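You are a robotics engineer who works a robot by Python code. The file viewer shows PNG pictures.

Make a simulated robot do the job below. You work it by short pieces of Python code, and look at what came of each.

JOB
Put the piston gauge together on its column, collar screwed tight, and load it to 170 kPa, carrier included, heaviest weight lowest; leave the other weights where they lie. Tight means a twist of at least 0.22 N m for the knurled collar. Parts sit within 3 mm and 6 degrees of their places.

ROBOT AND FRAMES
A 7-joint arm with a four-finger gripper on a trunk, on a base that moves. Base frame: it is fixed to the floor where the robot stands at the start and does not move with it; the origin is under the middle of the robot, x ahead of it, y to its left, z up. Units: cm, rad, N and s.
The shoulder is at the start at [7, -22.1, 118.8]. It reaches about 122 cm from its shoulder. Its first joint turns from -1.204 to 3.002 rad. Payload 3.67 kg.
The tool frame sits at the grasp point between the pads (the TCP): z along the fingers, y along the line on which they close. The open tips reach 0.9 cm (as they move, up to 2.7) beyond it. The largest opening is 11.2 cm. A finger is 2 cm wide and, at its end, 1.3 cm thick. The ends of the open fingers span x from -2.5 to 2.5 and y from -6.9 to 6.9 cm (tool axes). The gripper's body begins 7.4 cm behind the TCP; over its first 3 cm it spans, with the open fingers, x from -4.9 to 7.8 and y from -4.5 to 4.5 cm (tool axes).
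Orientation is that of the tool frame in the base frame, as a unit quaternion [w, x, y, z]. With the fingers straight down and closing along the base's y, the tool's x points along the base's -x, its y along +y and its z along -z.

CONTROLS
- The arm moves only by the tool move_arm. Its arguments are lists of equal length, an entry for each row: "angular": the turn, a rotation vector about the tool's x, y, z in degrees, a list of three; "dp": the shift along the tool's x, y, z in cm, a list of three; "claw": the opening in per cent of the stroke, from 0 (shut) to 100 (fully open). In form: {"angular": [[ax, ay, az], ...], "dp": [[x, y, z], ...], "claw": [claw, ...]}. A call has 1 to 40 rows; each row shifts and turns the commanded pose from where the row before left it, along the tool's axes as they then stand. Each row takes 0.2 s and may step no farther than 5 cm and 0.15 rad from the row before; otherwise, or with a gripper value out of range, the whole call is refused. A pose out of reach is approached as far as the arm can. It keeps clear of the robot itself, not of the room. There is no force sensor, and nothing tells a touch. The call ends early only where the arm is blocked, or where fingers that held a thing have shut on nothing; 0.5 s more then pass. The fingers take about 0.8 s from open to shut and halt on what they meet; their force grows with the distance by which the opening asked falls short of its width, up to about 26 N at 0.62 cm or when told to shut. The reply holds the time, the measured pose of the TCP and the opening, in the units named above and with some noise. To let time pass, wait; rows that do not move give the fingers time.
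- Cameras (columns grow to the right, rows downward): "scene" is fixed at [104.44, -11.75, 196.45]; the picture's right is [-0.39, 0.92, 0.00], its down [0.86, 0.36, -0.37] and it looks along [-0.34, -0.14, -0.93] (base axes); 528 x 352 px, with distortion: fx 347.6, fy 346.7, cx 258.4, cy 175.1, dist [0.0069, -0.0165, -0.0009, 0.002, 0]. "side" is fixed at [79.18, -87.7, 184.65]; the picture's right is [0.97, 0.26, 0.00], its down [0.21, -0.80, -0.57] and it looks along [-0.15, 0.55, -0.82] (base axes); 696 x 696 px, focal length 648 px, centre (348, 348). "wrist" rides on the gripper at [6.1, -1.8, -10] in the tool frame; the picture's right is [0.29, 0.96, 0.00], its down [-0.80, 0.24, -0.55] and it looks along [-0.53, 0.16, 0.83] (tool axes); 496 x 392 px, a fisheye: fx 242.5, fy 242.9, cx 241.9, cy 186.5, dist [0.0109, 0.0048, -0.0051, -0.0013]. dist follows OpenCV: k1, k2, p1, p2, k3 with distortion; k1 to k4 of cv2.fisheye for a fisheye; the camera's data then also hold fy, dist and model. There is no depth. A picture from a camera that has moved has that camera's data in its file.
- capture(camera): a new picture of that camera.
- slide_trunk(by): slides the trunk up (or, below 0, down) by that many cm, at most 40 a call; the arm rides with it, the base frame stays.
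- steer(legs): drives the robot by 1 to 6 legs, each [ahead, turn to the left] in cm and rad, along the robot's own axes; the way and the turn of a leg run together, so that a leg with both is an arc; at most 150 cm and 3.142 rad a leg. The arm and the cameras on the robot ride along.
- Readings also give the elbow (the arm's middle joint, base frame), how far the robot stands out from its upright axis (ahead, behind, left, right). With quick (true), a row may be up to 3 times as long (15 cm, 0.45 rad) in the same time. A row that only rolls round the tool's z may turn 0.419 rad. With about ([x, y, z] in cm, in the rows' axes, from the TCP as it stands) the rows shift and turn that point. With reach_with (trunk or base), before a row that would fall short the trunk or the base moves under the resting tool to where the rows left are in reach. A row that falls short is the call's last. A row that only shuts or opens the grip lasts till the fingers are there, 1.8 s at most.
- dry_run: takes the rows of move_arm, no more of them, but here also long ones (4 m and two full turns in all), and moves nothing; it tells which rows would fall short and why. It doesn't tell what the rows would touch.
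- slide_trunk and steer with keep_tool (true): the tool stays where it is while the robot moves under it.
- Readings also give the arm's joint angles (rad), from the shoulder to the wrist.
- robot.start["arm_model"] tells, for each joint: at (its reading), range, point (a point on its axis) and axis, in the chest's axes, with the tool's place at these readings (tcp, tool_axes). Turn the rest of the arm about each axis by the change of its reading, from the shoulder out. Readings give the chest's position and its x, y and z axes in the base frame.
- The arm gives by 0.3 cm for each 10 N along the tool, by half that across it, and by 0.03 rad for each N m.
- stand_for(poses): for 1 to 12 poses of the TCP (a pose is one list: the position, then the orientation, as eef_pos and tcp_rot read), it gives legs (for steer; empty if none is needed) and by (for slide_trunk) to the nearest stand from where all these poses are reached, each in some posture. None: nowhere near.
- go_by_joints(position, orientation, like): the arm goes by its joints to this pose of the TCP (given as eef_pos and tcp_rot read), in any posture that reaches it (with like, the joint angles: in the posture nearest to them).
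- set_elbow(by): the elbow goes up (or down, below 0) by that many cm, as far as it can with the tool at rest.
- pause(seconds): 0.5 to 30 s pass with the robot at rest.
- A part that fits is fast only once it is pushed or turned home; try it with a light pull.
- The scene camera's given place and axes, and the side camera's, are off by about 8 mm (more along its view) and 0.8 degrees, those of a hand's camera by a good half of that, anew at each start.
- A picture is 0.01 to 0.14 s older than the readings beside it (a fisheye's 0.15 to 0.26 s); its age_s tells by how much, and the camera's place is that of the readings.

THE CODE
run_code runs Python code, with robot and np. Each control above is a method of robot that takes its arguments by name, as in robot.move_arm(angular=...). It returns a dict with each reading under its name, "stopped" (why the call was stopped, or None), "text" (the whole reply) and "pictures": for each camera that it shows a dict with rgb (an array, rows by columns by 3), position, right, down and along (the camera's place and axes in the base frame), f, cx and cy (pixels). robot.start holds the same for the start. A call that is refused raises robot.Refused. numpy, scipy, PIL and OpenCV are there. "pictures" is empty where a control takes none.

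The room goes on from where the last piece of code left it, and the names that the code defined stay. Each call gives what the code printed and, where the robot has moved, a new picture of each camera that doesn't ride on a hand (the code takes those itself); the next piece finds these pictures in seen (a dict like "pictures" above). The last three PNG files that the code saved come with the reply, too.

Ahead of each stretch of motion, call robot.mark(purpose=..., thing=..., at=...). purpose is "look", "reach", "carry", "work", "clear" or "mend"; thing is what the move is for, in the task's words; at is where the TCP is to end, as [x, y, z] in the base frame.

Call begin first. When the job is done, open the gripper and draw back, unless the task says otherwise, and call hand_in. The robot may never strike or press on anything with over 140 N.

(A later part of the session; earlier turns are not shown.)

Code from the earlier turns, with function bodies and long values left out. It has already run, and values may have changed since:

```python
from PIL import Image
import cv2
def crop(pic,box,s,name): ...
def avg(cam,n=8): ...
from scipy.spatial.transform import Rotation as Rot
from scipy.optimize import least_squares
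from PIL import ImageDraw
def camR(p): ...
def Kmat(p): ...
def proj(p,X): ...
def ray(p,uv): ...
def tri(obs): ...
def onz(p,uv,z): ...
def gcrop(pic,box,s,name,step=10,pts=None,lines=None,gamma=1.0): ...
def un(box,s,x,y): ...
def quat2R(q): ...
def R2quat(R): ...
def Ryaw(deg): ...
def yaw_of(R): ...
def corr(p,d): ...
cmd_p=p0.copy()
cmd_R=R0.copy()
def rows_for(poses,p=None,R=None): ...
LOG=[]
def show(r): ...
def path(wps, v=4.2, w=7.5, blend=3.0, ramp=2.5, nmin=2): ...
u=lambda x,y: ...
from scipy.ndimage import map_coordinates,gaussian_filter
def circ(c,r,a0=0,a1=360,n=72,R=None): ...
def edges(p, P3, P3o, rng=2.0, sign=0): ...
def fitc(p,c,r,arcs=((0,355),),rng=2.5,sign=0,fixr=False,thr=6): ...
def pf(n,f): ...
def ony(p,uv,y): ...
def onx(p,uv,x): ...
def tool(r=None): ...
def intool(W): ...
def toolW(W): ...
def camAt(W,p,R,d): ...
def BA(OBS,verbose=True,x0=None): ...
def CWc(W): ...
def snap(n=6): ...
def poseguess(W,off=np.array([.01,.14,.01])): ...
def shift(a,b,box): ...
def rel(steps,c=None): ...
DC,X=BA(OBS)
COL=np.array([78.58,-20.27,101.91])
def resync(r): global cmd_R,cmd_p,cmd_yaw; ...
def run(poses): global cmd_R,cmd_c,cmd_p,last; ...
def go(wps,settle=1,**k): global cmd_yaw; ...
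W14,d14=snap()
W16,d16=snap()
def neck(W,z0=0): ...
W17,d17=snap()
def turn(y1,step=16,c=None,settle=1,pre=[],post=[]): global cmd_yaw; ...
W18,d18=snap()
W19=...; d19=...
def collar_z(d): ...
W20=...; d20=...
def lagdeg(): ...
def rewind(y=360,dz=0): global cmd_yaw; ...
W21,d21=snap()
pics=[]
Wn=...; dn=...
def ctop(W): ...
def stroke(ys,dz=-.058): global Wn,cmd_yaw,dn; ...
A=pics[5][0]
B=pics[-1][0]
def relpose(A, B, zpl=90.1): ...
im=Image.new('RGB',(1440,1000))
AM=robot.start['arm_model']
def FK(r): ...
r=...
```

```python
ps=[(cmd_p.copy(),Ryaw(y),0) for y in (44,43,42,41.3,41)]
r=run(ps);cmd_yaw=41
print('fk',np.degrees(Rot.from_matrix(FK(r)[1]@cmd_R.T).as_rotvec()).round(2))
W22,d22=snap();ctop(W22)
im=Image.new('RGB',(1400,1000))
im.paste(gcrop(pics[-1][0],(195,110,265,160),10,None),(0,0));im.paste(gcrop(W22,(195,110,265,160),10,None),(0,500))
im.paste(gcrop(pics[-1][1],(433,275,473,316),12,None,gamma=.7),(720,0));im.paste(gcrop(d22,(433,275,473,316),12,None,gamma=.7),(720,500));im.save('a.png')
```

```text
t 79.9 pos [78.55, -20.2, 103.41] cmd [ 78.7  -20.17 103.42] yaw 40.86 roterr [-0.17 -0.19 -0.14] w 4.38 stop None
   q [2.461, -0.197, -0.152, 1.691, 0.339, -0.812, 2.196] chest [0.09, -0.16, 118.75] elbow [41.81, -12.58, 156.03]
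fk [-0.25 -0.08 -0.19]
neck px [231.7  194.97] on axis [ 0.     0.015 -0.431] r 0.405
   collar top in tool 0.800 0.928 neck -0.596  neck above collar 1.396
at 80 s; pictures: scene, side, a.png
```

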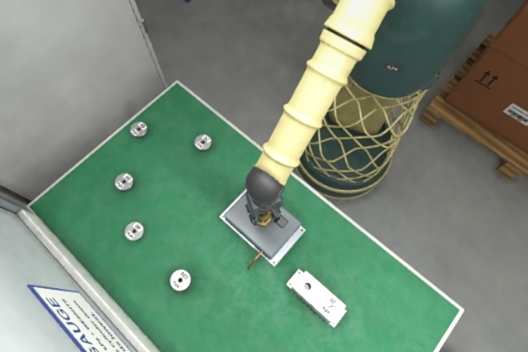

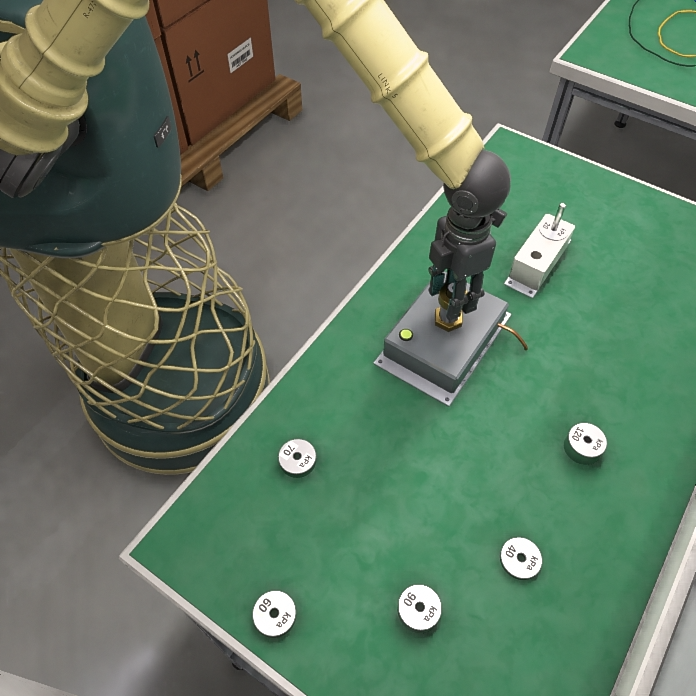

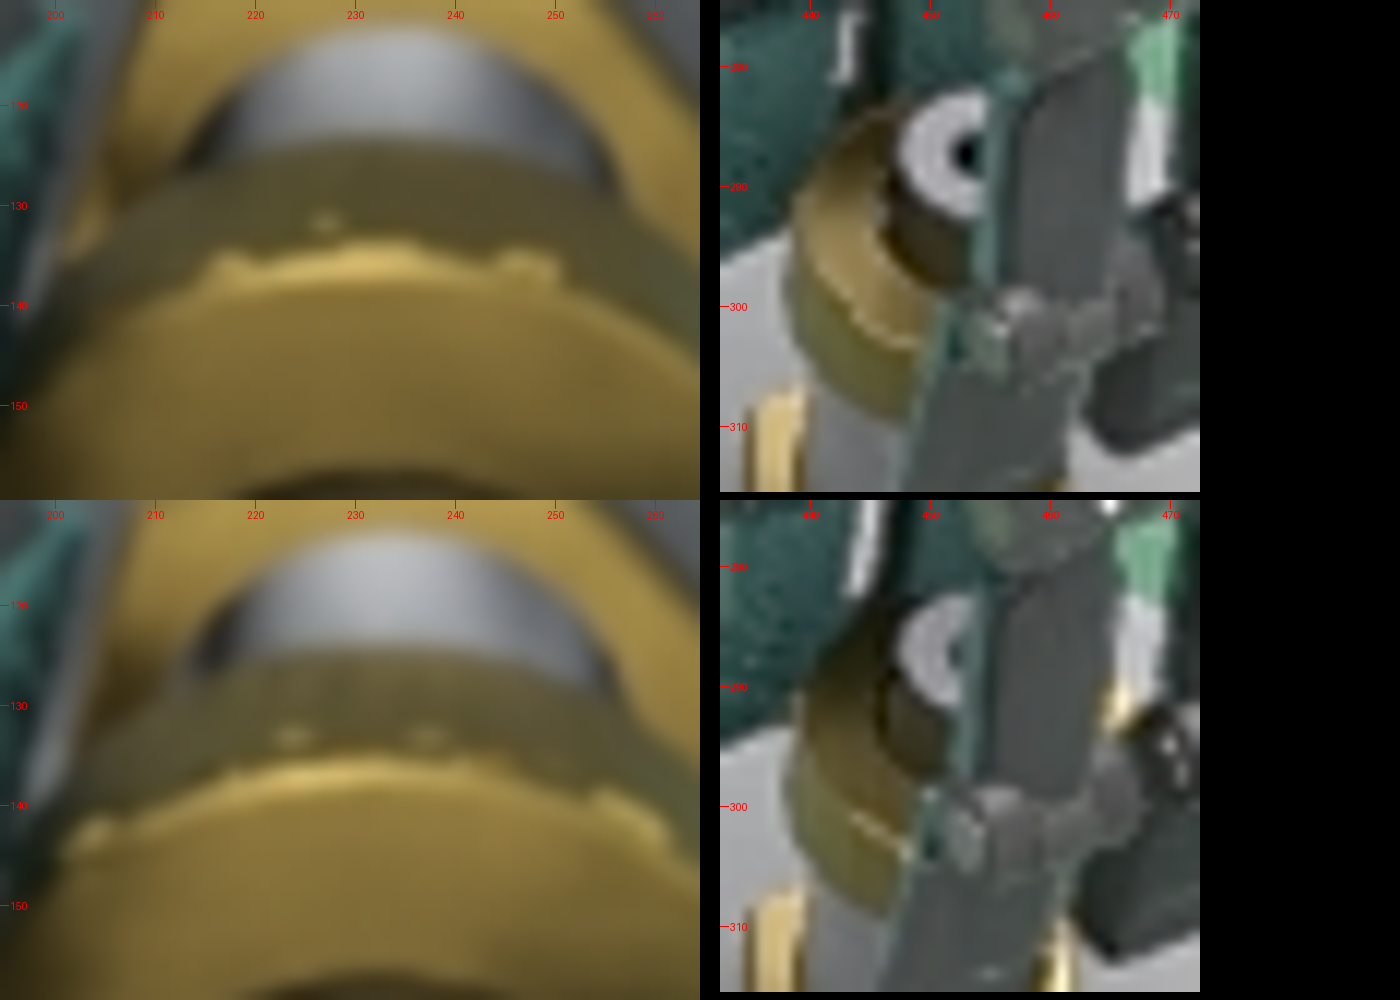

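```python
W22b=avg('wrist',30)
allW=[('14',W14),('16',W16),('17',W17),('18',W18),('19',W19),('20',W20),('21',W21)]+[('p%d'%i,a) for i,(a,b) in enumerate(pics)]+[('22',W22b)]
ang=np.arange(-60,30,.25);rowsI=[];prof={}
for nm,W in allW:
    t=intool(W);z0=1.2 if nm in('14','16','17','18','19','20') else .9
    g=fitc(t,[0,0,z0],2.28,arcs=((130,215),(-120,-85),(45,70)),fixr=True,rng=3);c=g[0]
    zz=np.linspace(-.25,1.6,50);A_,Z_=np.meshgrid(np.radians(ang),zz)
    Q=np.c_[c[0]+2.3*np.cos(A_.ravel()),c[1]+2.3*np.sin(A_.ravel()),c[2]+Z_.ravel()];q=proj(t,Q)
    I=map_coordinates(W['rgb'][...,:2].mean(2),[q[:,1],q[:,0]],order=3).reshape(A_.shape)
    H=I-gaussian_filter(I,(0,20));prof[nm]=H[22:42].mean(0);rowsI.append(np.clip(128+H*25,0,255))
im=Image.fromarray(np.vstack(rowsI).astype(np.uint8)).resize((1080,len(rowsI)*60)).convert('RGB');dr=ImageDraw.Draw(im)
for i,(nm,_) in enumerate(allW):dr.text((2,i*60+20),nm,fill='red')
im.save('a.png')
Ns=np.arange(16,100);win=np.hanning(len(ang))
sp=np.array([[abs((prof[nm]*win*np.exp(-1j*N*np.radians(ang))).sum())/win.sum()*2 for N in Ns] for nm,_ in allW])
print([(nm,int(Ns[s.argmax()]),round(float(s.max()),2)) for (nm,_),s in zip(allW,sp)])
N=Ns[(sp**2).sum(0).argmax()];print(N)
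for nm,_ in allW:
    z=(prof[nm]*win*np.exp(-1j*N*np.radians(ang+15))).sum()/win.sum()*2;print(nm,'amp %.2f phase %.0f'%(abs(z),np.degrees(np.angle(z))))
```

```text
[('14', 45, 0.35), ('16', 45, 1.55), ('17', 22, 2.38), ('18', 16, 0.65), ('19', 43, 1.83), ('20', 18, 1.22), ('21', 22, 1.75), ('p0', 16, 0.69), ('p1', 24, 1.99), ('p2', 17, 0.6), ('p3', 18, 0.97), ('p4', 43, 1.79), ('p5', 17, 1.53), ('p6', 34, 0.51), ('p7', 43, 0.9), ('p8', 19, 2.59), ('p9', 39, 0.91), ('22', 41, 1.52)]
22
14 amp 0.33 phase 107
16 amp 1.40 phase 64
17 amp 2.38 phase 53
18 amp 0.16 phase -135
19 amp 1.48 phase -103
20 amp 0.85 phase 180
21 amp 1.75 phase -1
p0 amp 0.51 phase 45
p1 amp 1.57 phase 149
p2 amp 0.43 phase -168
p3 amp 0.89 phase -2
p4 amp 1.77 phase 88
p5 amp 0.25 phase -171
p6 amp 0.14 phase -173
p7 amp 0.35 phase -59
p8 amp 2.04 phase 29
p9 amp 0.80 phase -144
22 amp 1.31 phase -77
at 80 s; pictures: a.png
```

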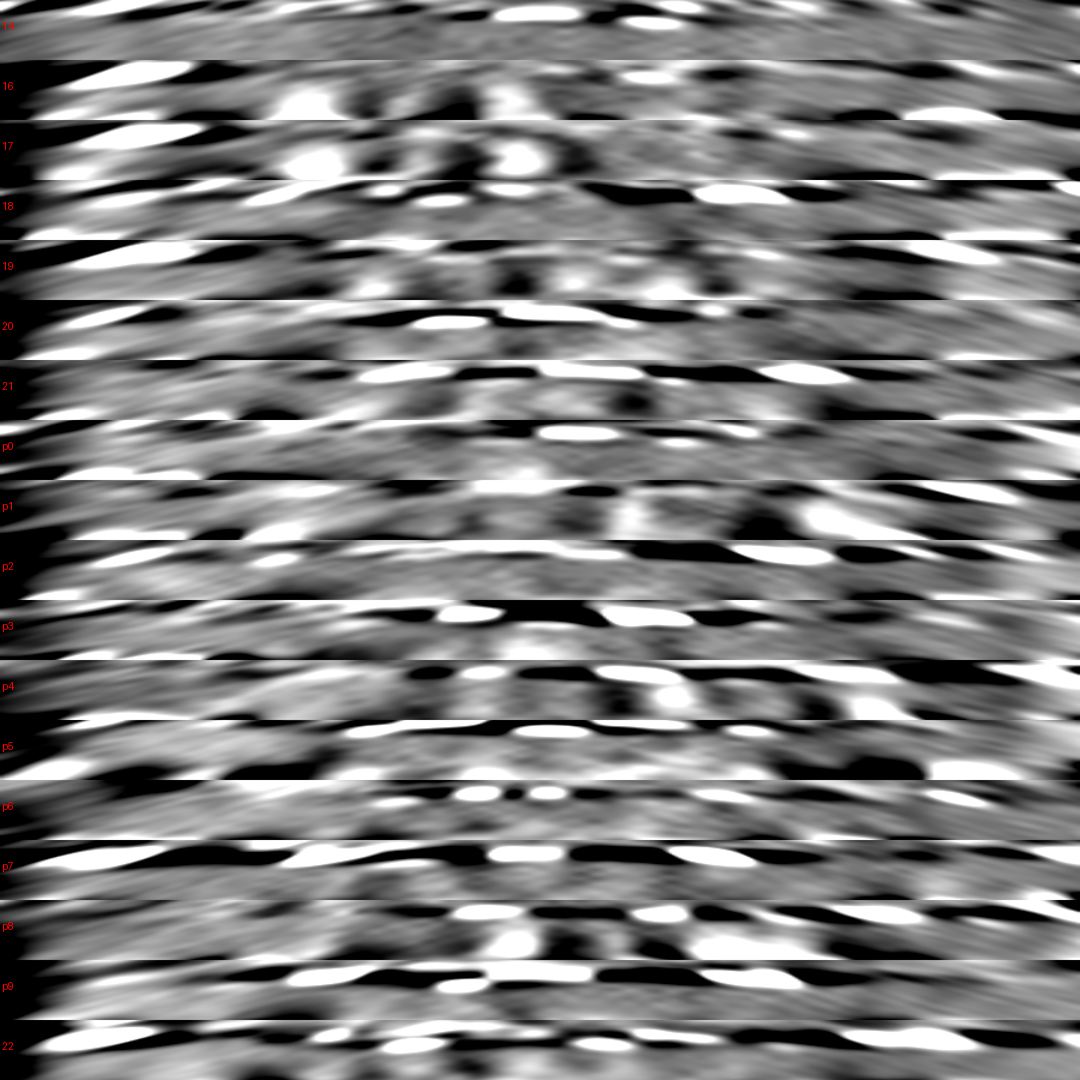

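```python
for y in (38.5,36,33.5,31,28.5,26,23.5,21):
    r=run([(cmd_p.copy(),Ryaw(y+1.25),0),(cmd_p.copy(),Ryaw(y),0)])
    if r['stopped']:break
    cmd_yaw=y
    l=np.degrees(Rot.from_matrix(FK(r)[1]@cmd_R.T).as_rotvec()).round(2);print('   fk',l)
    if min(l[2],lagdeg())>.8:break
W23,d23=snap();ctop(W23)
```

```text
t 80.5 pos [78.51, -20.11, 103.55] cmd [ 78.7  -20.17 103.42] yaw 38.79 roterr [-0.14 -0.29  0.29] w 4.32 stop None
   q [2.461, -0.204, -0.157, 1.693, 0.353, -0.808, 2.218] chest [-0.06, 0.09, 118.68] elbow [41.83, -12.18, 156.05]
   fk [-0.21 -0.39  0.5 ]
t 81.2 pos [78.52, -20.1, 103.55] cmd [ 78.7  -20.17 103.42] yaw 36.47 roterr [-0.29 -0.22  0.47] w 4.32 stop None
   q [2.457, -0.213, -0.168, 1.691, 0.368, -0.815, 2.251] chest [-0.06, 0.14, 118.68] elbow [41.97, -11.92, 155.82]
   fk [-0.32 -0.16  0.4 ]
t 81.8 pos [78.51, -20.11, 103.54] cmd [ 78.7  -20.17 103.42] yaw 34.08 roterr [-0.25  0.04  0.58] w 4.35 stop None
   q [2.456, -0.222, -0.176, 1.689, 0.382, -0.82, 2.283] chest [-0.07, 0.14, 118.68] elbow [42.07, -11.58, 155.51]
   fk [-0.36 -0.2   0.54]
t 82.5 pos [78.52, -20.1, 103.53] cmd [ 78.7  -20.17 103.42] yaw 31.80 roterr [-0.16 -0.28  0.8 ] w 4.35 stop None
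   q [2.456, -0.227, -0.182, 1.693, 0.398, -0.817, 2.309] chest [-0.05, 0.11, 118.68] elbow [41.8, -11.2, 155.97]
   fk [-0.18 -0.39  0.78]
t 83.2 pos [78.53, -20.09, 103.53] cmd [ 78.7  -20.17 103.42] yaw 29.55 roterr [-0.3  -0.2   1.05] w 4.36 stop None
   q [2.454, -0.237, -0.19, 1.691, 0.408, -0.826, 2.34] chest [-0.05, 0.12, 118.68] elbow [42.03, -10.38, 155.53]
   fk [-0.37 -0.1   1.16]
neck px [230.27 196.94] on axis [ 0.    -0.046 -0.604] r 0.407
   collar top in tool 0.656 0.717 neck -0.706  neck above collar 1.362
at 83 s; pictures: scene, side
```

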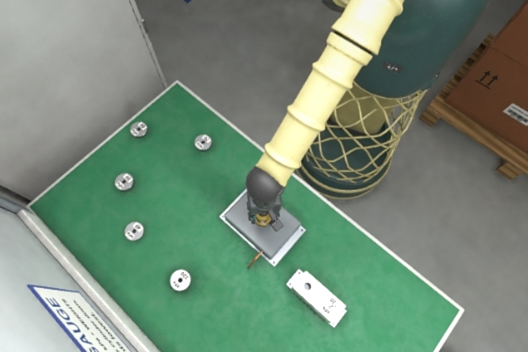

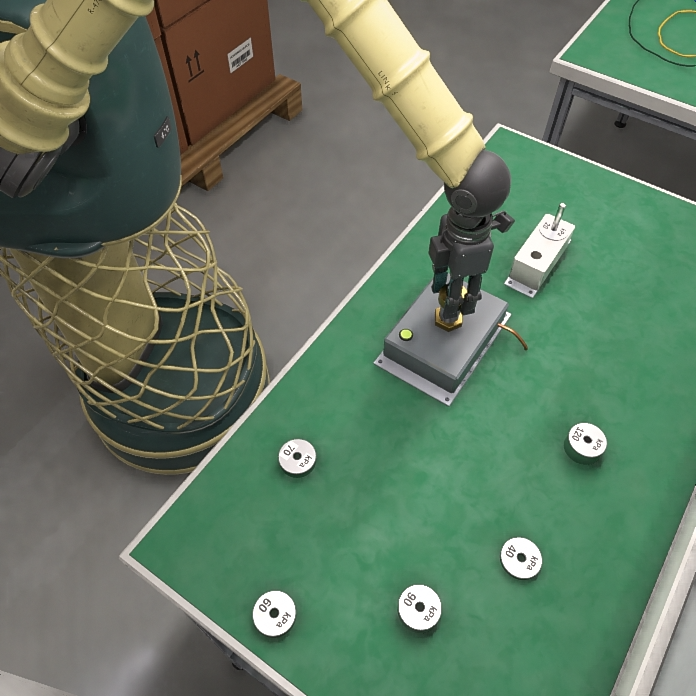

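```python
robot.mark(purpose='clear',thing='collar',at=[78.55,-20.2,108.5])
r=rel([(0,0,0,55)]);print('fk',np.degrees(Rot.from_matrix(FK(r)[1]@cmd_R.T).as_rotvec()).round(2))
robot.mark(purpose='reach',thing='piston with carrier',at=[94.03,4.11,101.2])
r=go([(cmd_p+[0,0,6],cmd_yaw+4,55),([92.5,1.5,108.5],85,36),([94.22,4.07,105.2],90,32)],blend=3,settle=2)
W24,d24=snap();p,R=poseguess(W24,np.array([-.19,.04,.06]));w=CWc(W24)
gcrop(W24,(0,0,496,392),3,'a.png',step=20,pts=proj(w,list(X.values())))
gcrop(d24,(425,270,485,335),14,'b.png',gamma=.7,pts=proj(d24,np.vstack([circ(COL+[0,0,2.1],1.1,n=24),circ(np.r_[COL[:2],101.05],2.3,190,350,n=16)])))
```

```text
t 84.3 pos [78.49, -20.25, 103.46] cmd [ 78.7  -20.17 103.42] yaw 28.60 roterr [0.11 0.03 0.1 ] w 6.21 stop None
   q [2.452, -0.234, -0.192, 1.689, 0.417, -0.831, 2.349] chest [0.16, -0.09, 118.67] elbow [42.17, -10.82, 155.69]
fk [0.12 0.03 0.14]
t 87.4 pos [93.92, 3.97, 105.32] cmd [ 94.22   4.07 105.2 ] yaw 89.92 roterr [-0.16  0.   -0.08] w 3.62 stop None
   q [2.169, -0.258, 0.136, 1.002, 0.03, -1.145, 1.848] chest [0.16, -0.1, 118.68] elbow [50.56, -8.26, 143.93]
at 87 s; pictures: scene, side, a.png, b.png
```

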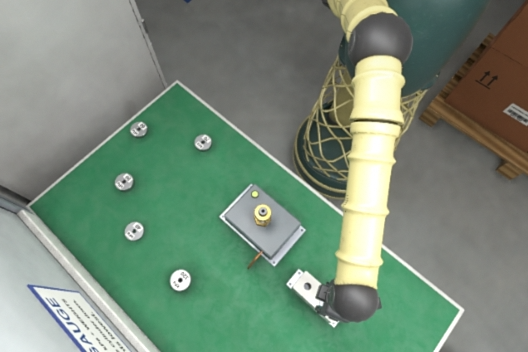

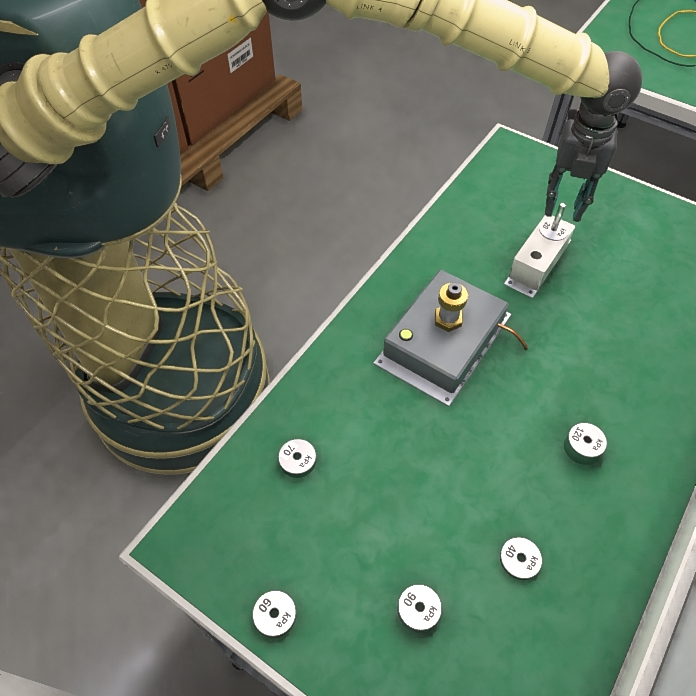

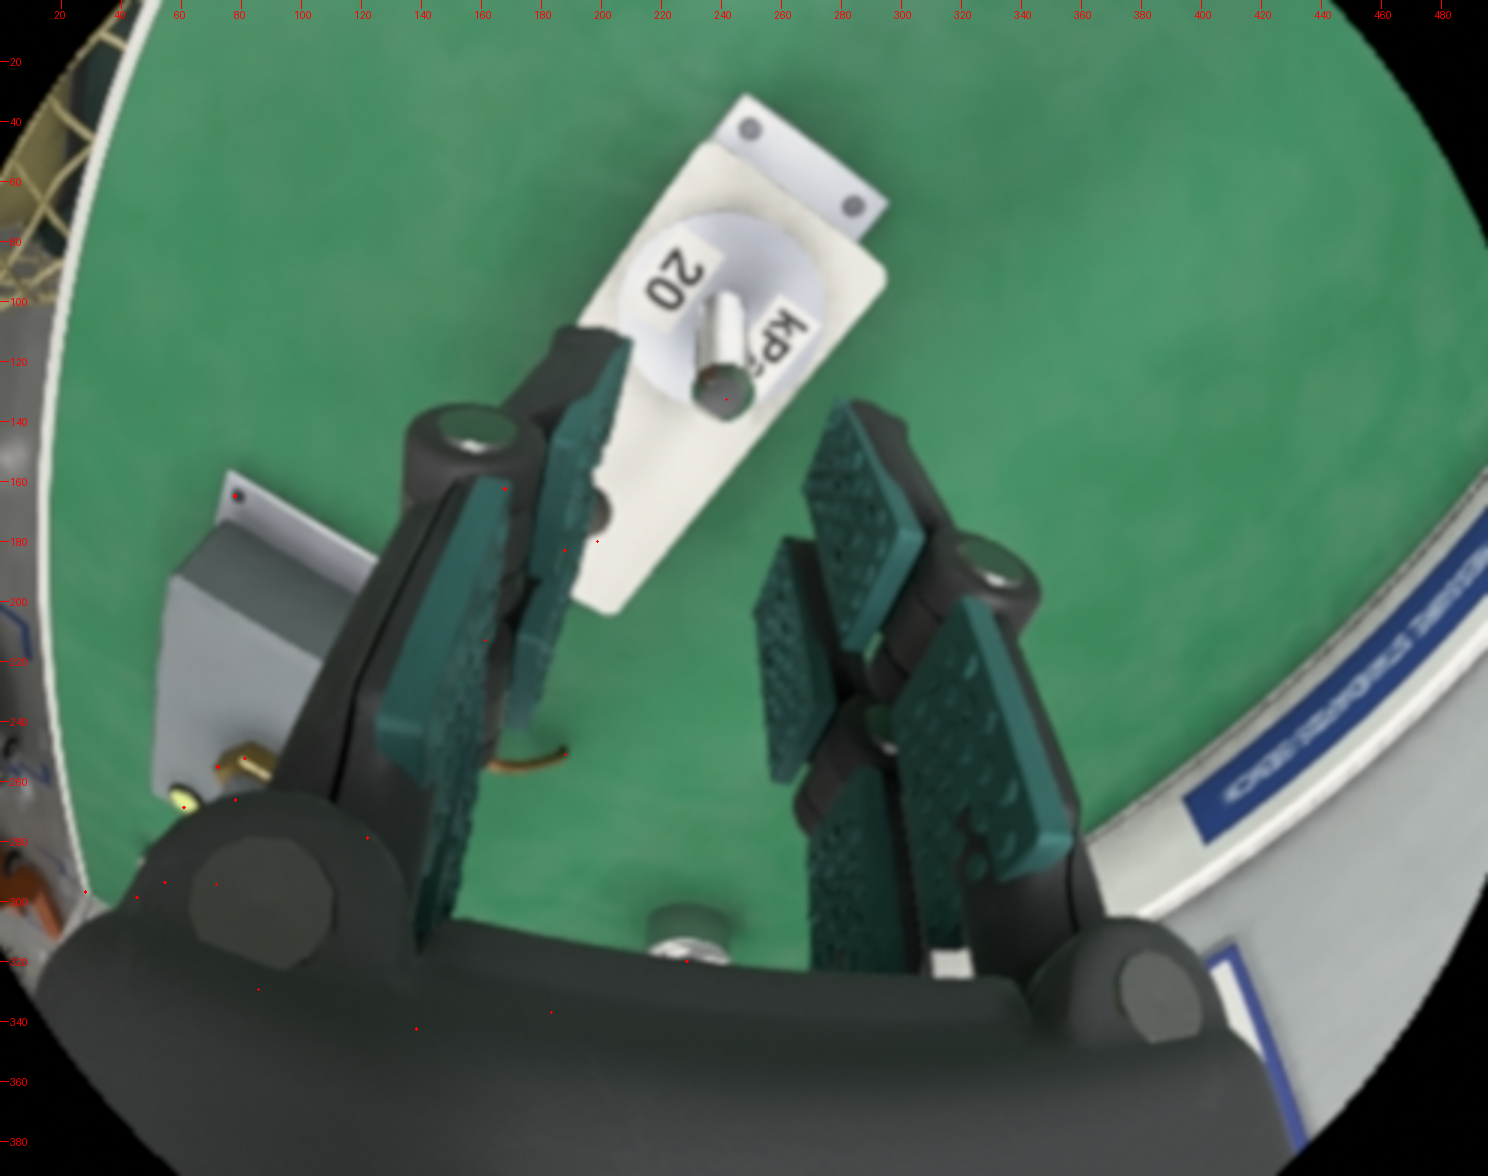

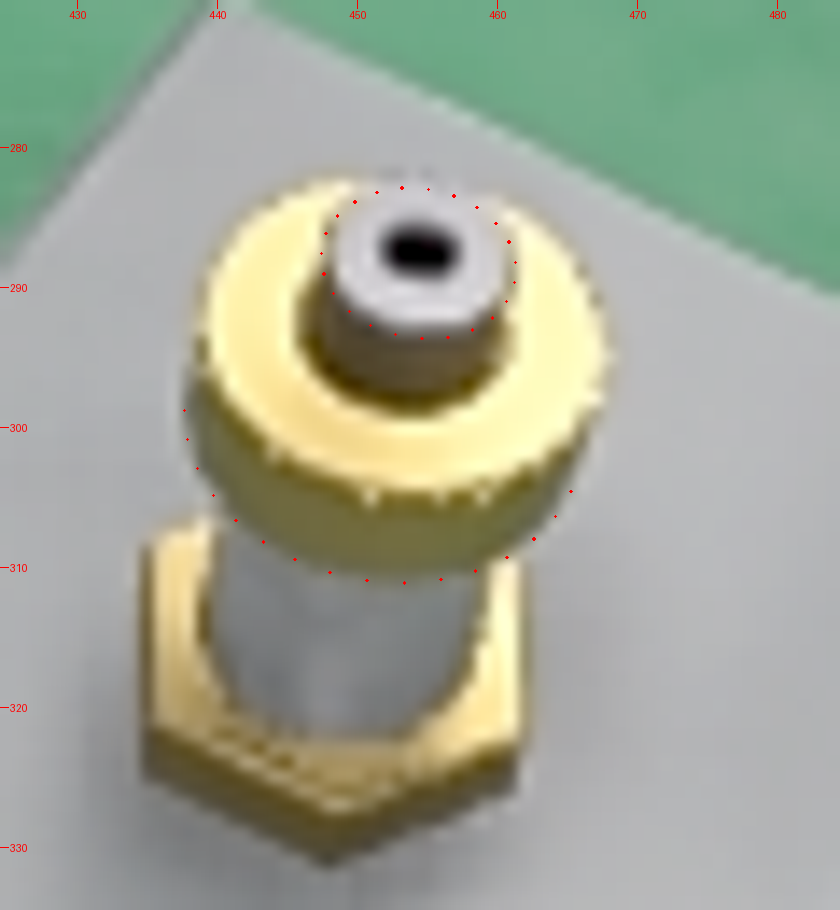

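```python
f=pf('stem rim',fitc(w,onz(w,u(723,391),101.85),.58,sign=1,rng=3));print(R.T@(f[0]-p))
g=pf('plate',fitc(w,np.r_[f[0][:2],96.05],2.75,arcs=((20,150),(230,260)),sign=1,rng=3,thr=4));print(R.T@(g[0]-p))
o=R.T@(f[0]-p);dv=cmd_R@np.array([o[0]-1.5,o[1]+.03,0]);print(dv)
r=go([(cmd_p+dv+[0,0,-4.05],90,22)],v=1.8,settle=1)
W25,d25=snap();p,R=poseguess(W25,np.array([-.19,.04,.06]));w=CWc(W25)
f=pf('stem rim',fitc(w,f[0],.58,sign=1,rng=4));print(R.T@(f[0]-p))
g=pf('plate',fitc(w,g[0],2.75,arcs=((20,150),),sign=1,rng=3,thr=4));print(R.T@(g[0]-p))
gcrop(W25,(170,60,310,220),6,'a.png',gamma=.8,pts=proj(w,np.vstack([circ(f[0],f[1],n=24),circ(g[0],g[1])])))
gcrop(d25,(515,165,605,265),9,'b.png')
```

```text
stem rim [ 93.957   5.684 101.85 ] r 0.573 res 0.010 n 71
[ 1.68666216 -0.03082107  3.39023562]
plate [94.148  5.474 96.05 ] r 3.031 res 0.027 n 21
[1.48599029 0.15615646 9.19065481]
[-0.00082107  0.18666216  0.        ]
t 88.8 pos [94.17, 4.13, 101.37] cmd [ 94.22   4.26 101.15] yaw 90.00 roterr [-0.08 -0.24  0.  ] w 2.48 stop None
   q [2.129, -0.265, 0.127, 1.011, 0.031, -1.094, 1.848] chest [0.14, -0.07, 118.68] elbow [51.37, -8.12, 142.4]
stem rim [ 93.865   5.712 101.85 ] r 0.572 res 0.009 n 67
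[ 1.54774189 -0.17525127 -0.54712176]
plate [93.926  5.058 96.05 ] r 3.335 res 0.016 n 18
[ 0.90068097 -0.11534937  5.25360795]
at 89 s; pictures: scene, side, a.png, b.png
```

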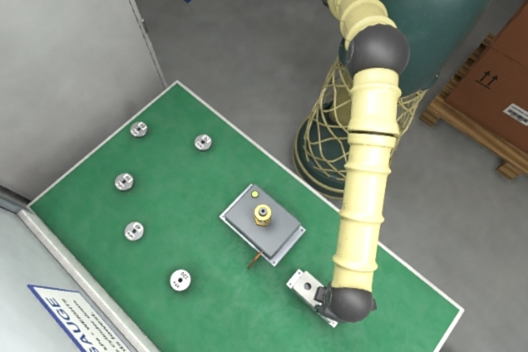

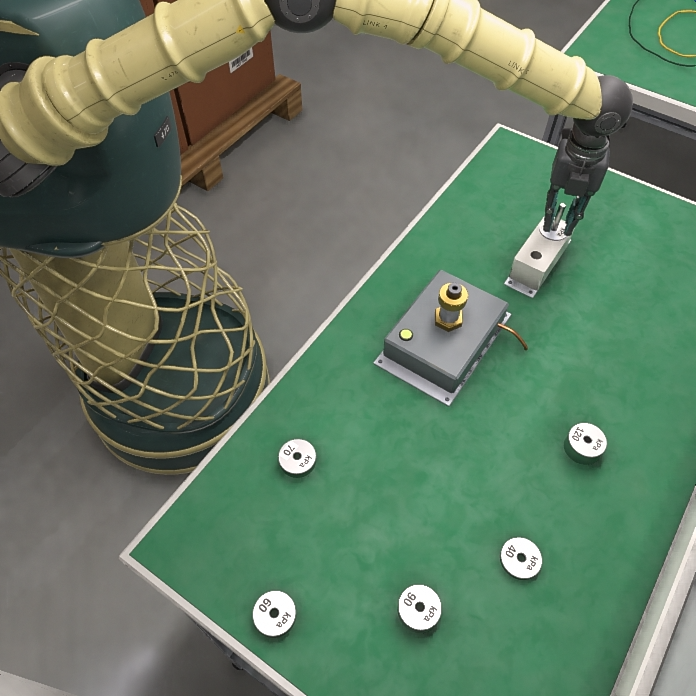

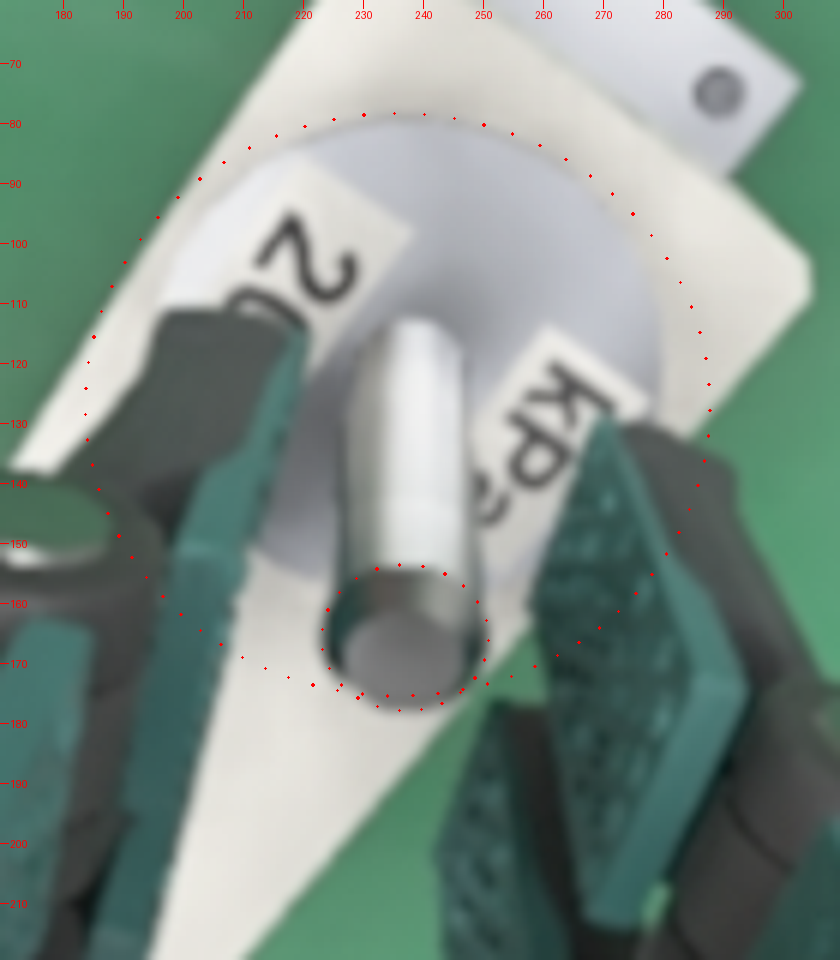

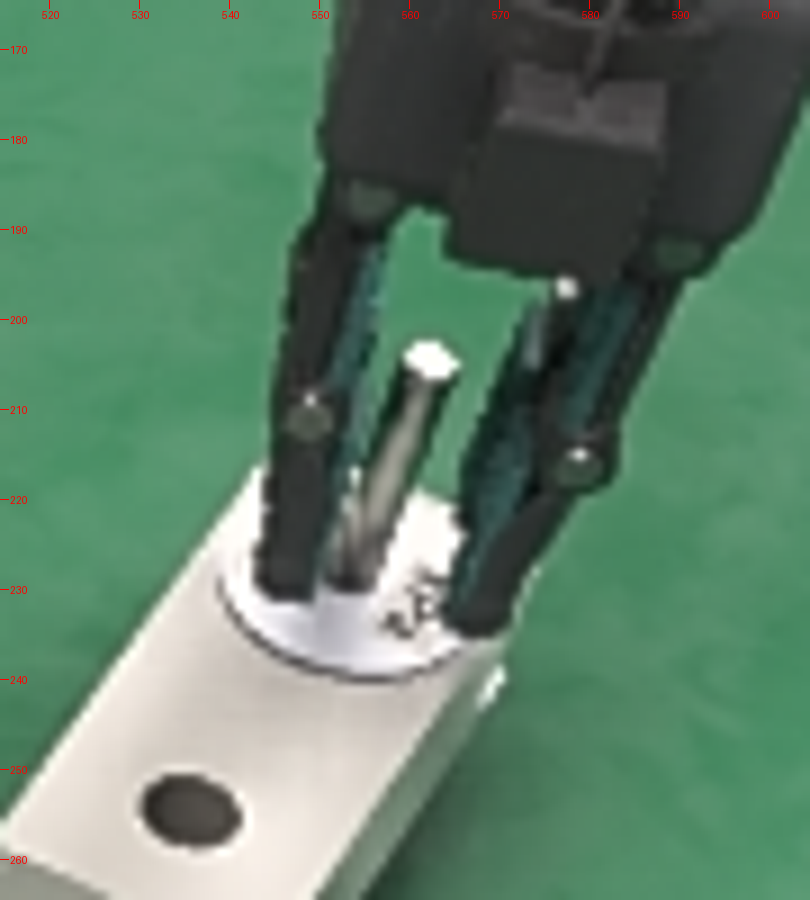

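```python
r=rel([(-.13,.03,0,16),(0,0,0,0),(0,0,0,0)])
W26,d26=snap();t=intool(W26)
f=pf('stem rim',fitc(t,[1.5,-.03,-.55],.572,arcs=((-70,50),(140,200)),sign=1,rng=3,fixr=True))
gcrop(W26,(170,60,310,220),6,'a.png',gamma=.8)
robot.mark(purpose='carry',thing='piston with carrier',at=[79.99,-20.76,110])
if .8<r['width']<1.4:
    r=go([(cmd_p+[0,0,2.5],90,0)],v=1,settle=0)
    W27,d27=snap();t=intool(W27)
    f=pf('stem rim',fitc(t,[1.5,-.03,-.55],.572,arcs=((-70,50),(140,200)),sign=1,rng=3,fixr=True))
    gcrop(W27,(170,60,310,220),6,'b.png',gamma=.8)
    gcrop(d27,(515,165,605,265),9,'c.png')
```

```text
t 89.7 pos [94.14, 4.1, 101.4] cmd [ 94.09   4.29 101.15] yaw 90.00 roterr [-0.16 -0.16  0.  ] w 1.2 stop None
   q [2.131, -0.267, 0.127, 1.014, 0.033, -1.093, 1.85] chest [0.15, -0.07, 118.68] elbow [51.36, -7.84, 142.0]
stem rim [ 1.474 -0.02  -0.55 ] r 0.572 res 0.010 n 18
t 91.0 pos [93.95, 4.42, 103.72] cmd [ 94.09   4.29 103.65] yaw 90.00 roterr [-0.08 -0.24  0.  ] w 1.2 stop None
   q [2.155, -0.265, 0.129, 1.007, 0.037, -1.122, 1.847] chest [0.16, -0.06, 118.68] elbow [50.69, -7.85, 143.33]
stem rim [ 1.473 -0.02  -0.55 ] r 0.572 res 0.009 n 15
at 91 s; pictures: scene, side, a.png, b.png, c.png
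```

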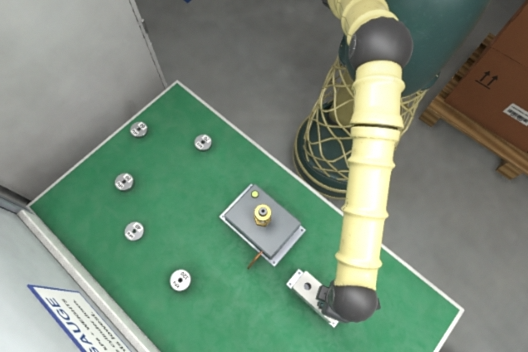

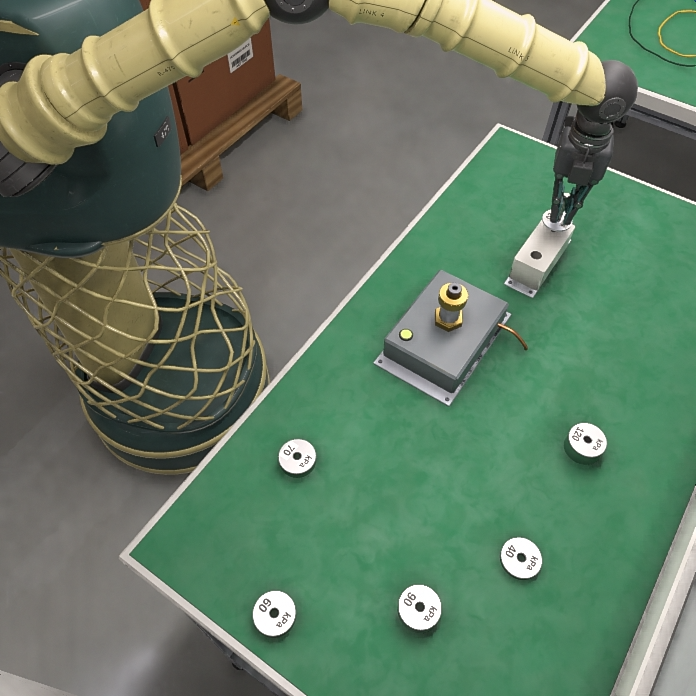

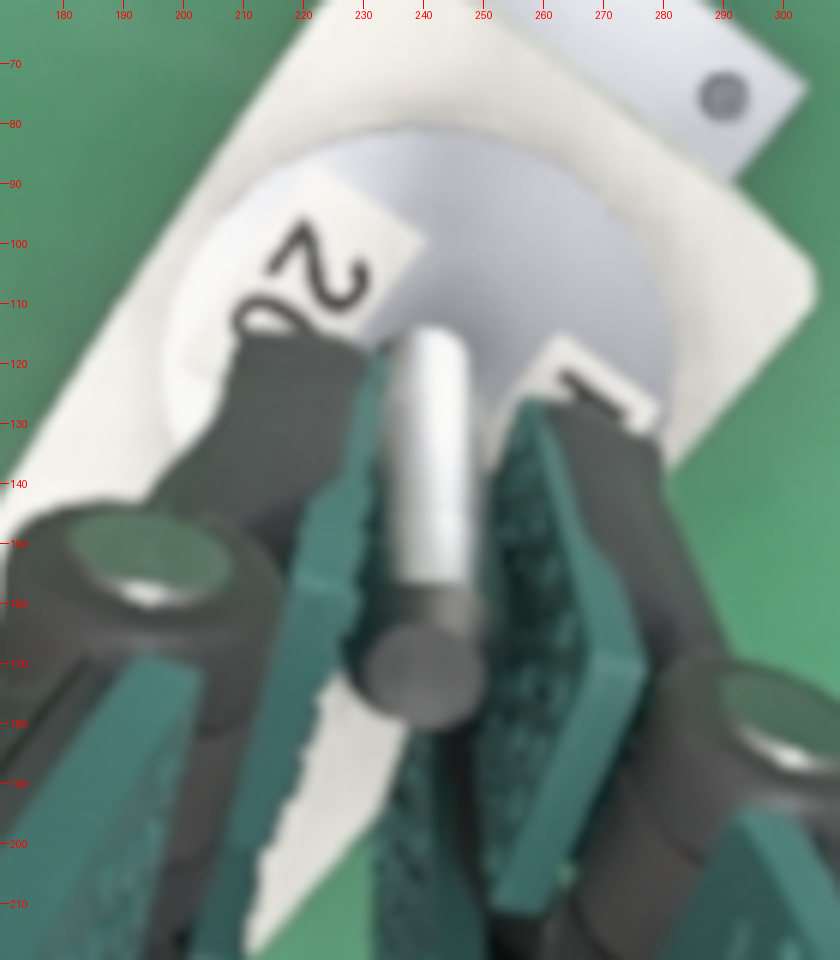

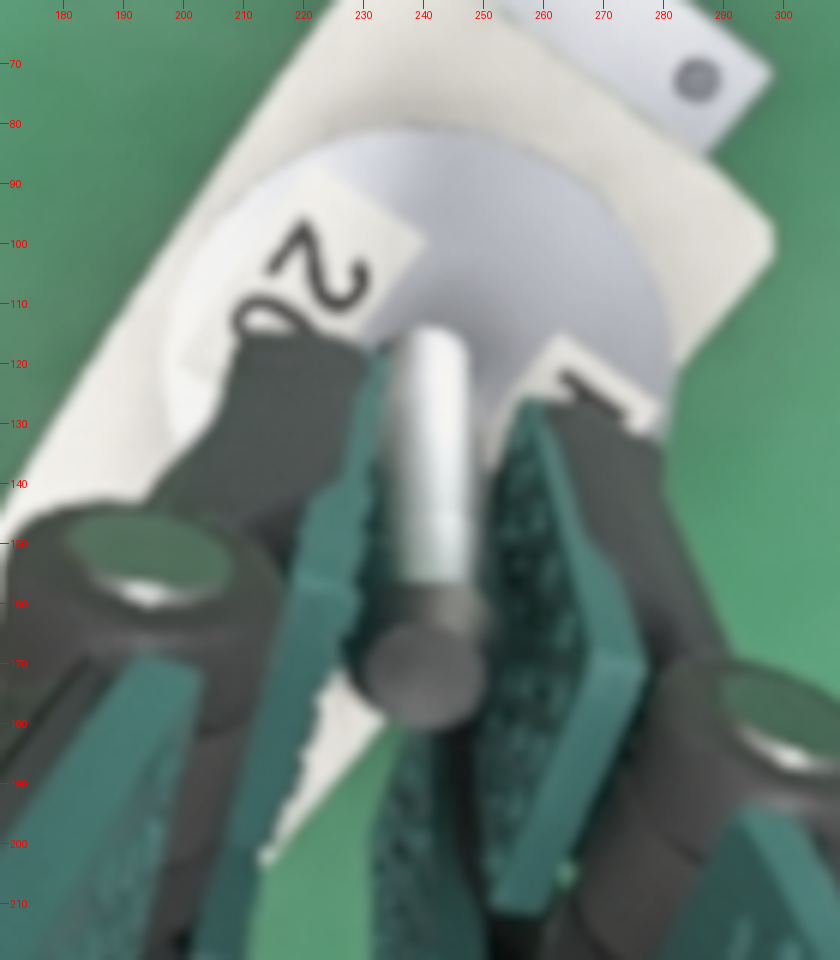

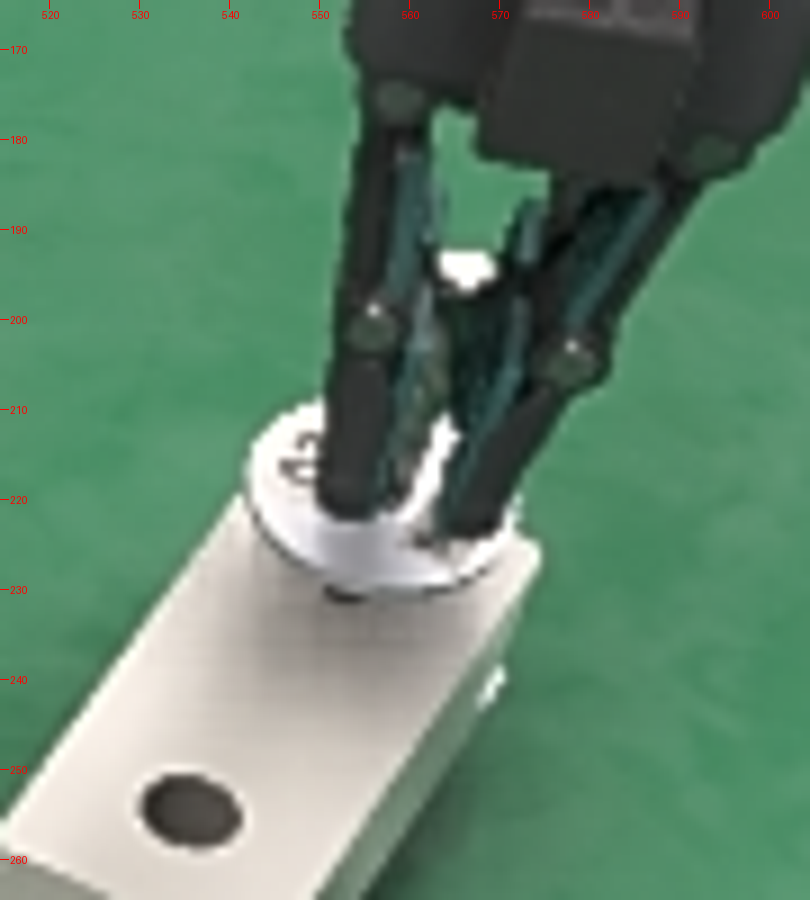

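```python
NECK=np.array([78.59,-20.22,104.01])
tgt=NECK-Ryaw(160)@[1.47,-.02,0]+[.13,.02,0];tgt[2]=116.0
r=go([(cmd_p+[0,0,9],90,0),([84,-13,117],138,0),(tgt,160,0)],v=3.5,ramp=4,blend=4,settle=2)
W28,d28=snap(12);p,R=poseguess(W28,np.array([-.13,0,.06]));w=CWc(W28)
gcrop(W28,(0,0,496,392),3,'a.png',step=20,pts=proj(w,list(X.values())))
ax=[p+R@[1.47,-.02,z] for z in np.arange(5,12.1,1)]
gcrop(d28,(425,225,490,315),12,'b.png',gamma=.7,pts=proj(d28,ax+[NECK]))
```

```text
t 94.8 pos [79.98, -20.81, 116.28] cmd [ 80.11 -20.68 116.  ] yaw 159.96 roterr [ 0.09 -0.13 -0.04] w 1.2 stop None
   q [2.553, 0.229, 0.278, 1.585, -0.393, -1.052, 0.665] chest [0.18, -0.09, 118.72] elbow [38.25, -32.75, 159.25]
at 95 s; pictures: scene, side, a.png, b.png
```

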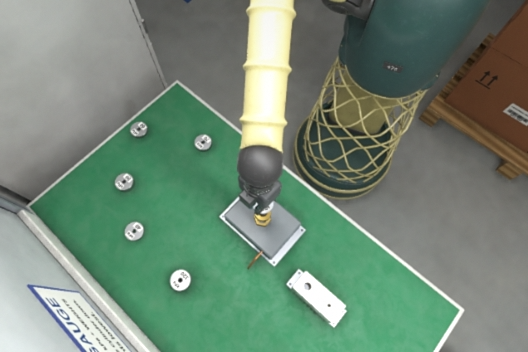

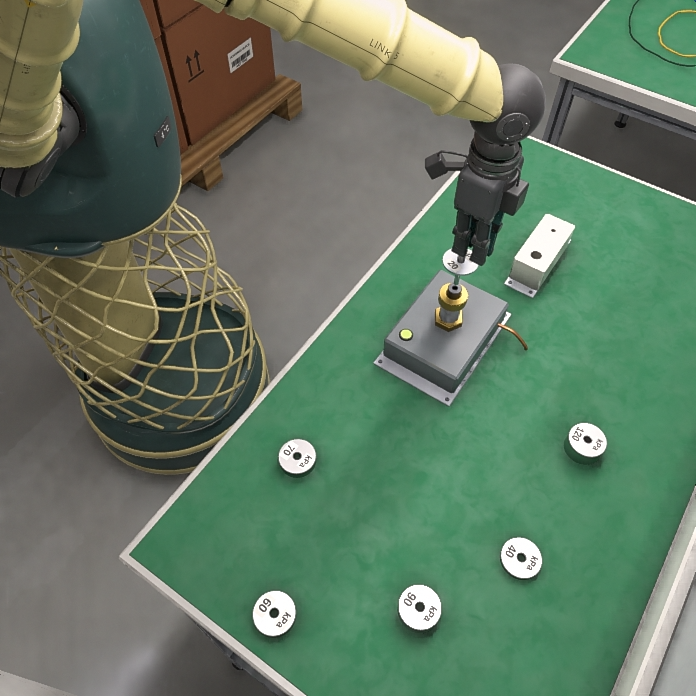

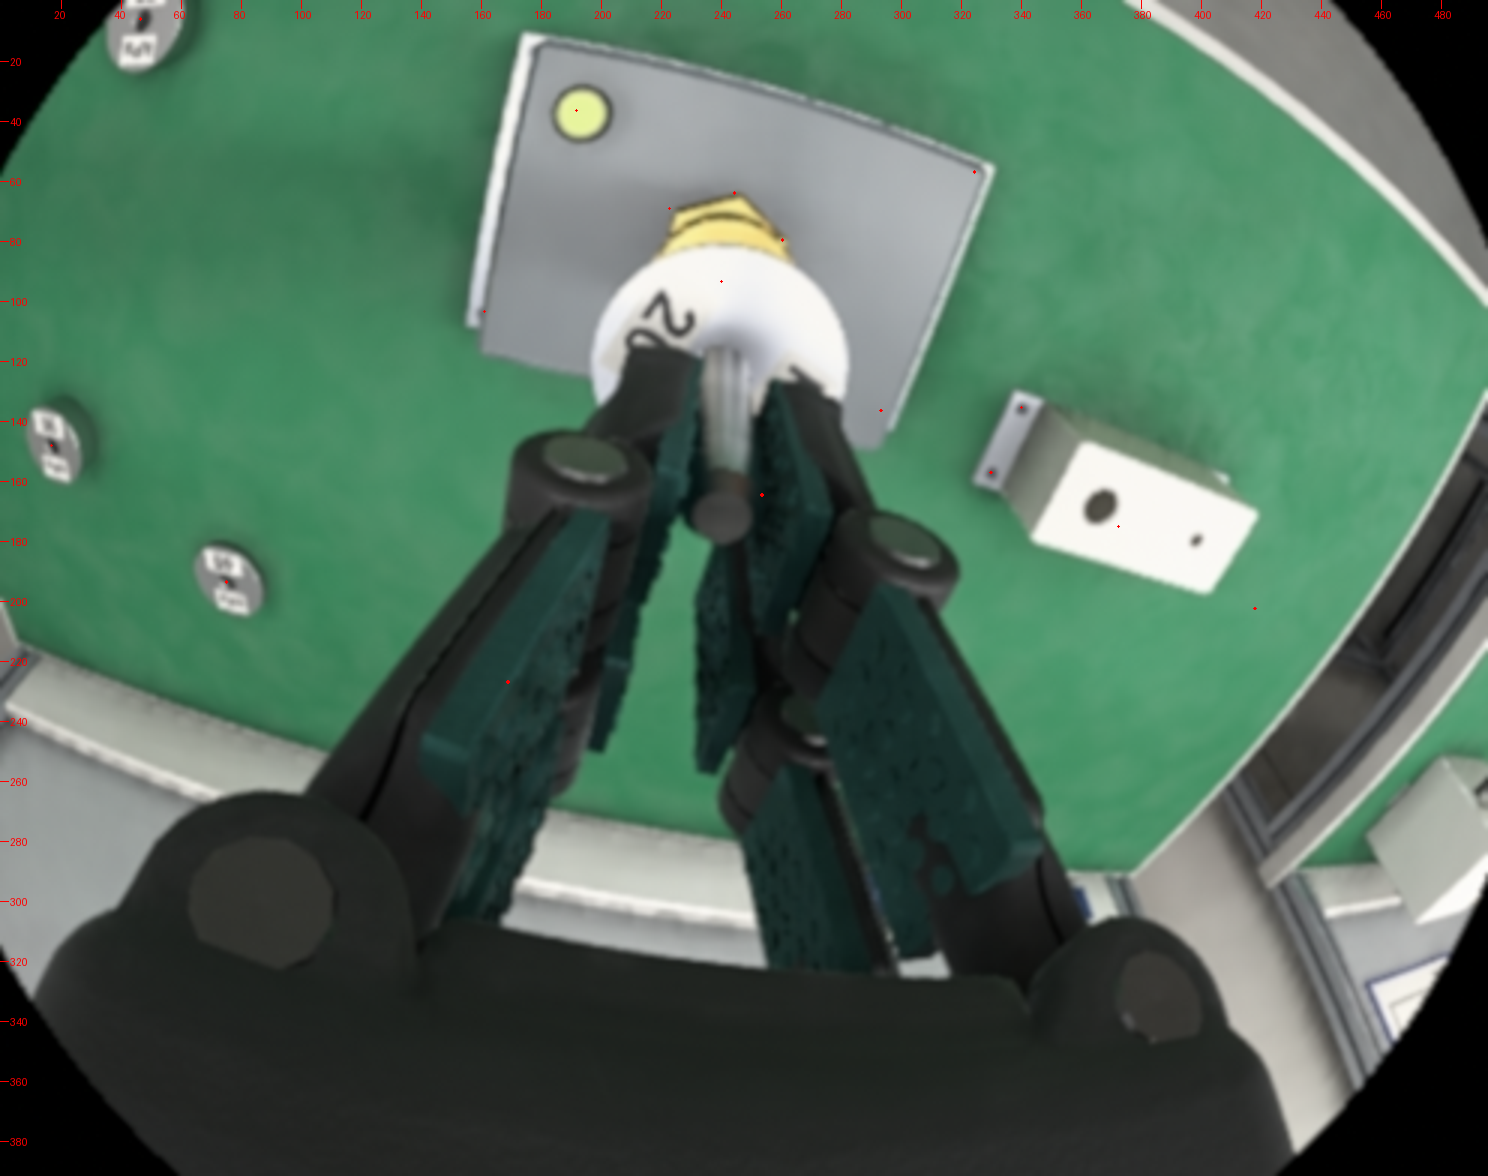

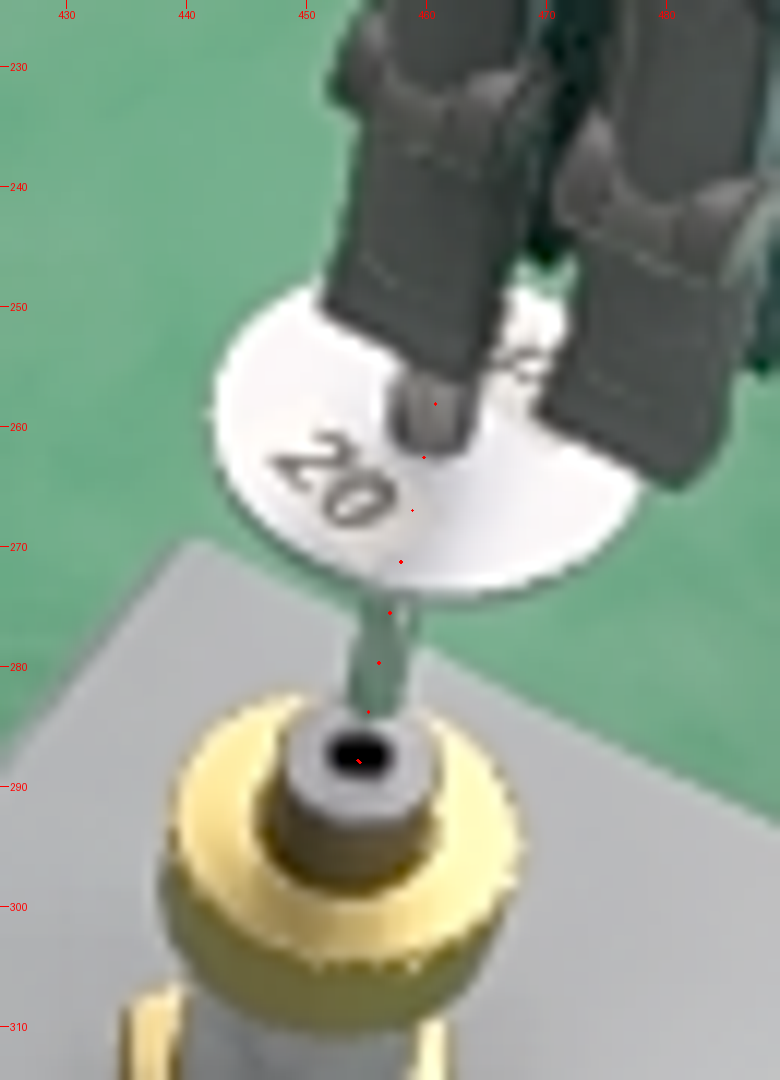

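```python
def piston_meas(W,d,off=np.array([-.13,0,.06])):
    p,R=poseguess(W,off);w=CWc(W)
    a=pf('stem top',fitc(w,p+R@[1.47,-.02,-.8],.41,sign=-1,rng=3,thr=3));print('   tool',(R.T@(a[0]-p)).round(3))
    b=pf('plate w',fitc(w,p+R@[1.47,-.02,5.25],2.75,arcs=((80,275),),sign=-1,rng=3));print('   tool',(R.T@(b[0]-p)).round(3))
    c=pf('collar w',fitc(w,np.r_[NECK[:2],102.65],2.27,arcs=((120,225),),sign=-1,rng=3,fixr=True))
    l=pf('lamp',fitc(w,X['lamp'],.95,sign=-1,rng=3));print('   lamp off',(l[0]-X['lamp']).round(3))
    s=pf('plate s',fitc(d,p+R@[1.47,-.02,5.25],2.75,arcs=((150,350),),sign=-1,rng=3))
    n=pf('neck s',fitc(d24,NECK,.45,sign=1));n2=pf('neck s out',fitc(d24,NECK,1.05,arcs=((190,350),),sign=-1))
    # piston's edges in the side view
    out=[]
    for z in (9.6,9.9,10.2,10.5):
        c0=p+R@[1.47,-.02,z];xs=np.arange(-.9,.9,.01);q=proj(d,c0+np.outer(xs,[1,0,0]))
        I=map_coordinates(d['rgb'][...,0].astype(float),[q[:,1],q[:,0]],order=3);g=np.gradient(gaussian_filter(I,4))
        out.append((z,round(c0[0]+xs[g.argmin()],3),round(c0[0]+xs[g.argmax()],3),round(c0[0]+(xs[g.argmin()]+xs[g.argmax()])/2,3)))
    print(np.array(out));return w,a,b,c
w,a,b,c=piston_meas(W28,d28)
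gcrop(W28,(185,50,295,190),8,'a.png',pts=proj(w,np.vstack([circ(k[0],k[1],n=36) for k in (a,b,c)])))
gcrop(d28,(440,268,470,298),30,'b.png',lines=[proj(d28,[NECK+[.02,0,0],NECK+[.02,0,5]])])
```

```text
stem top [ 78.57  -20.31  116.951] r 0.407 res 0.006 n 62
   tool [ 1.448 -0.009 -0.8  ]
plate w [ 78.621 -20.329 110.901] r 2.702 res 0.012 n 38
   tool [ 1.398 -0.01   5.25 ]
collar w [ 78.704 -20.201 102.65 ] r 2.270 res 0.009 n 21
lamp [ 72.492 -25.16   96.095] r 0.943 res 0.012 n 71
   lamp off [0.151 0.202 0.   ]
plate s [ 78.547 -20.457 110.901] r 2.705 res 0.017 n 40
neck s [ 78.57  -20.104 104.01 ] r 0.437 res 0.015 n 71
neck s out [ 78.578 -20.252 104.01 ] r 0.960 res 0.017 n 32
[[ 9.6   78.203 78.963 78.583]
 [ 9.9   78.144 78.924 78.534]
 [10.2   78.184 78.954 78.569]
 [10.5   78.204 78.964 78.584]]
at 95 s; pictures: a.png, b.png
```

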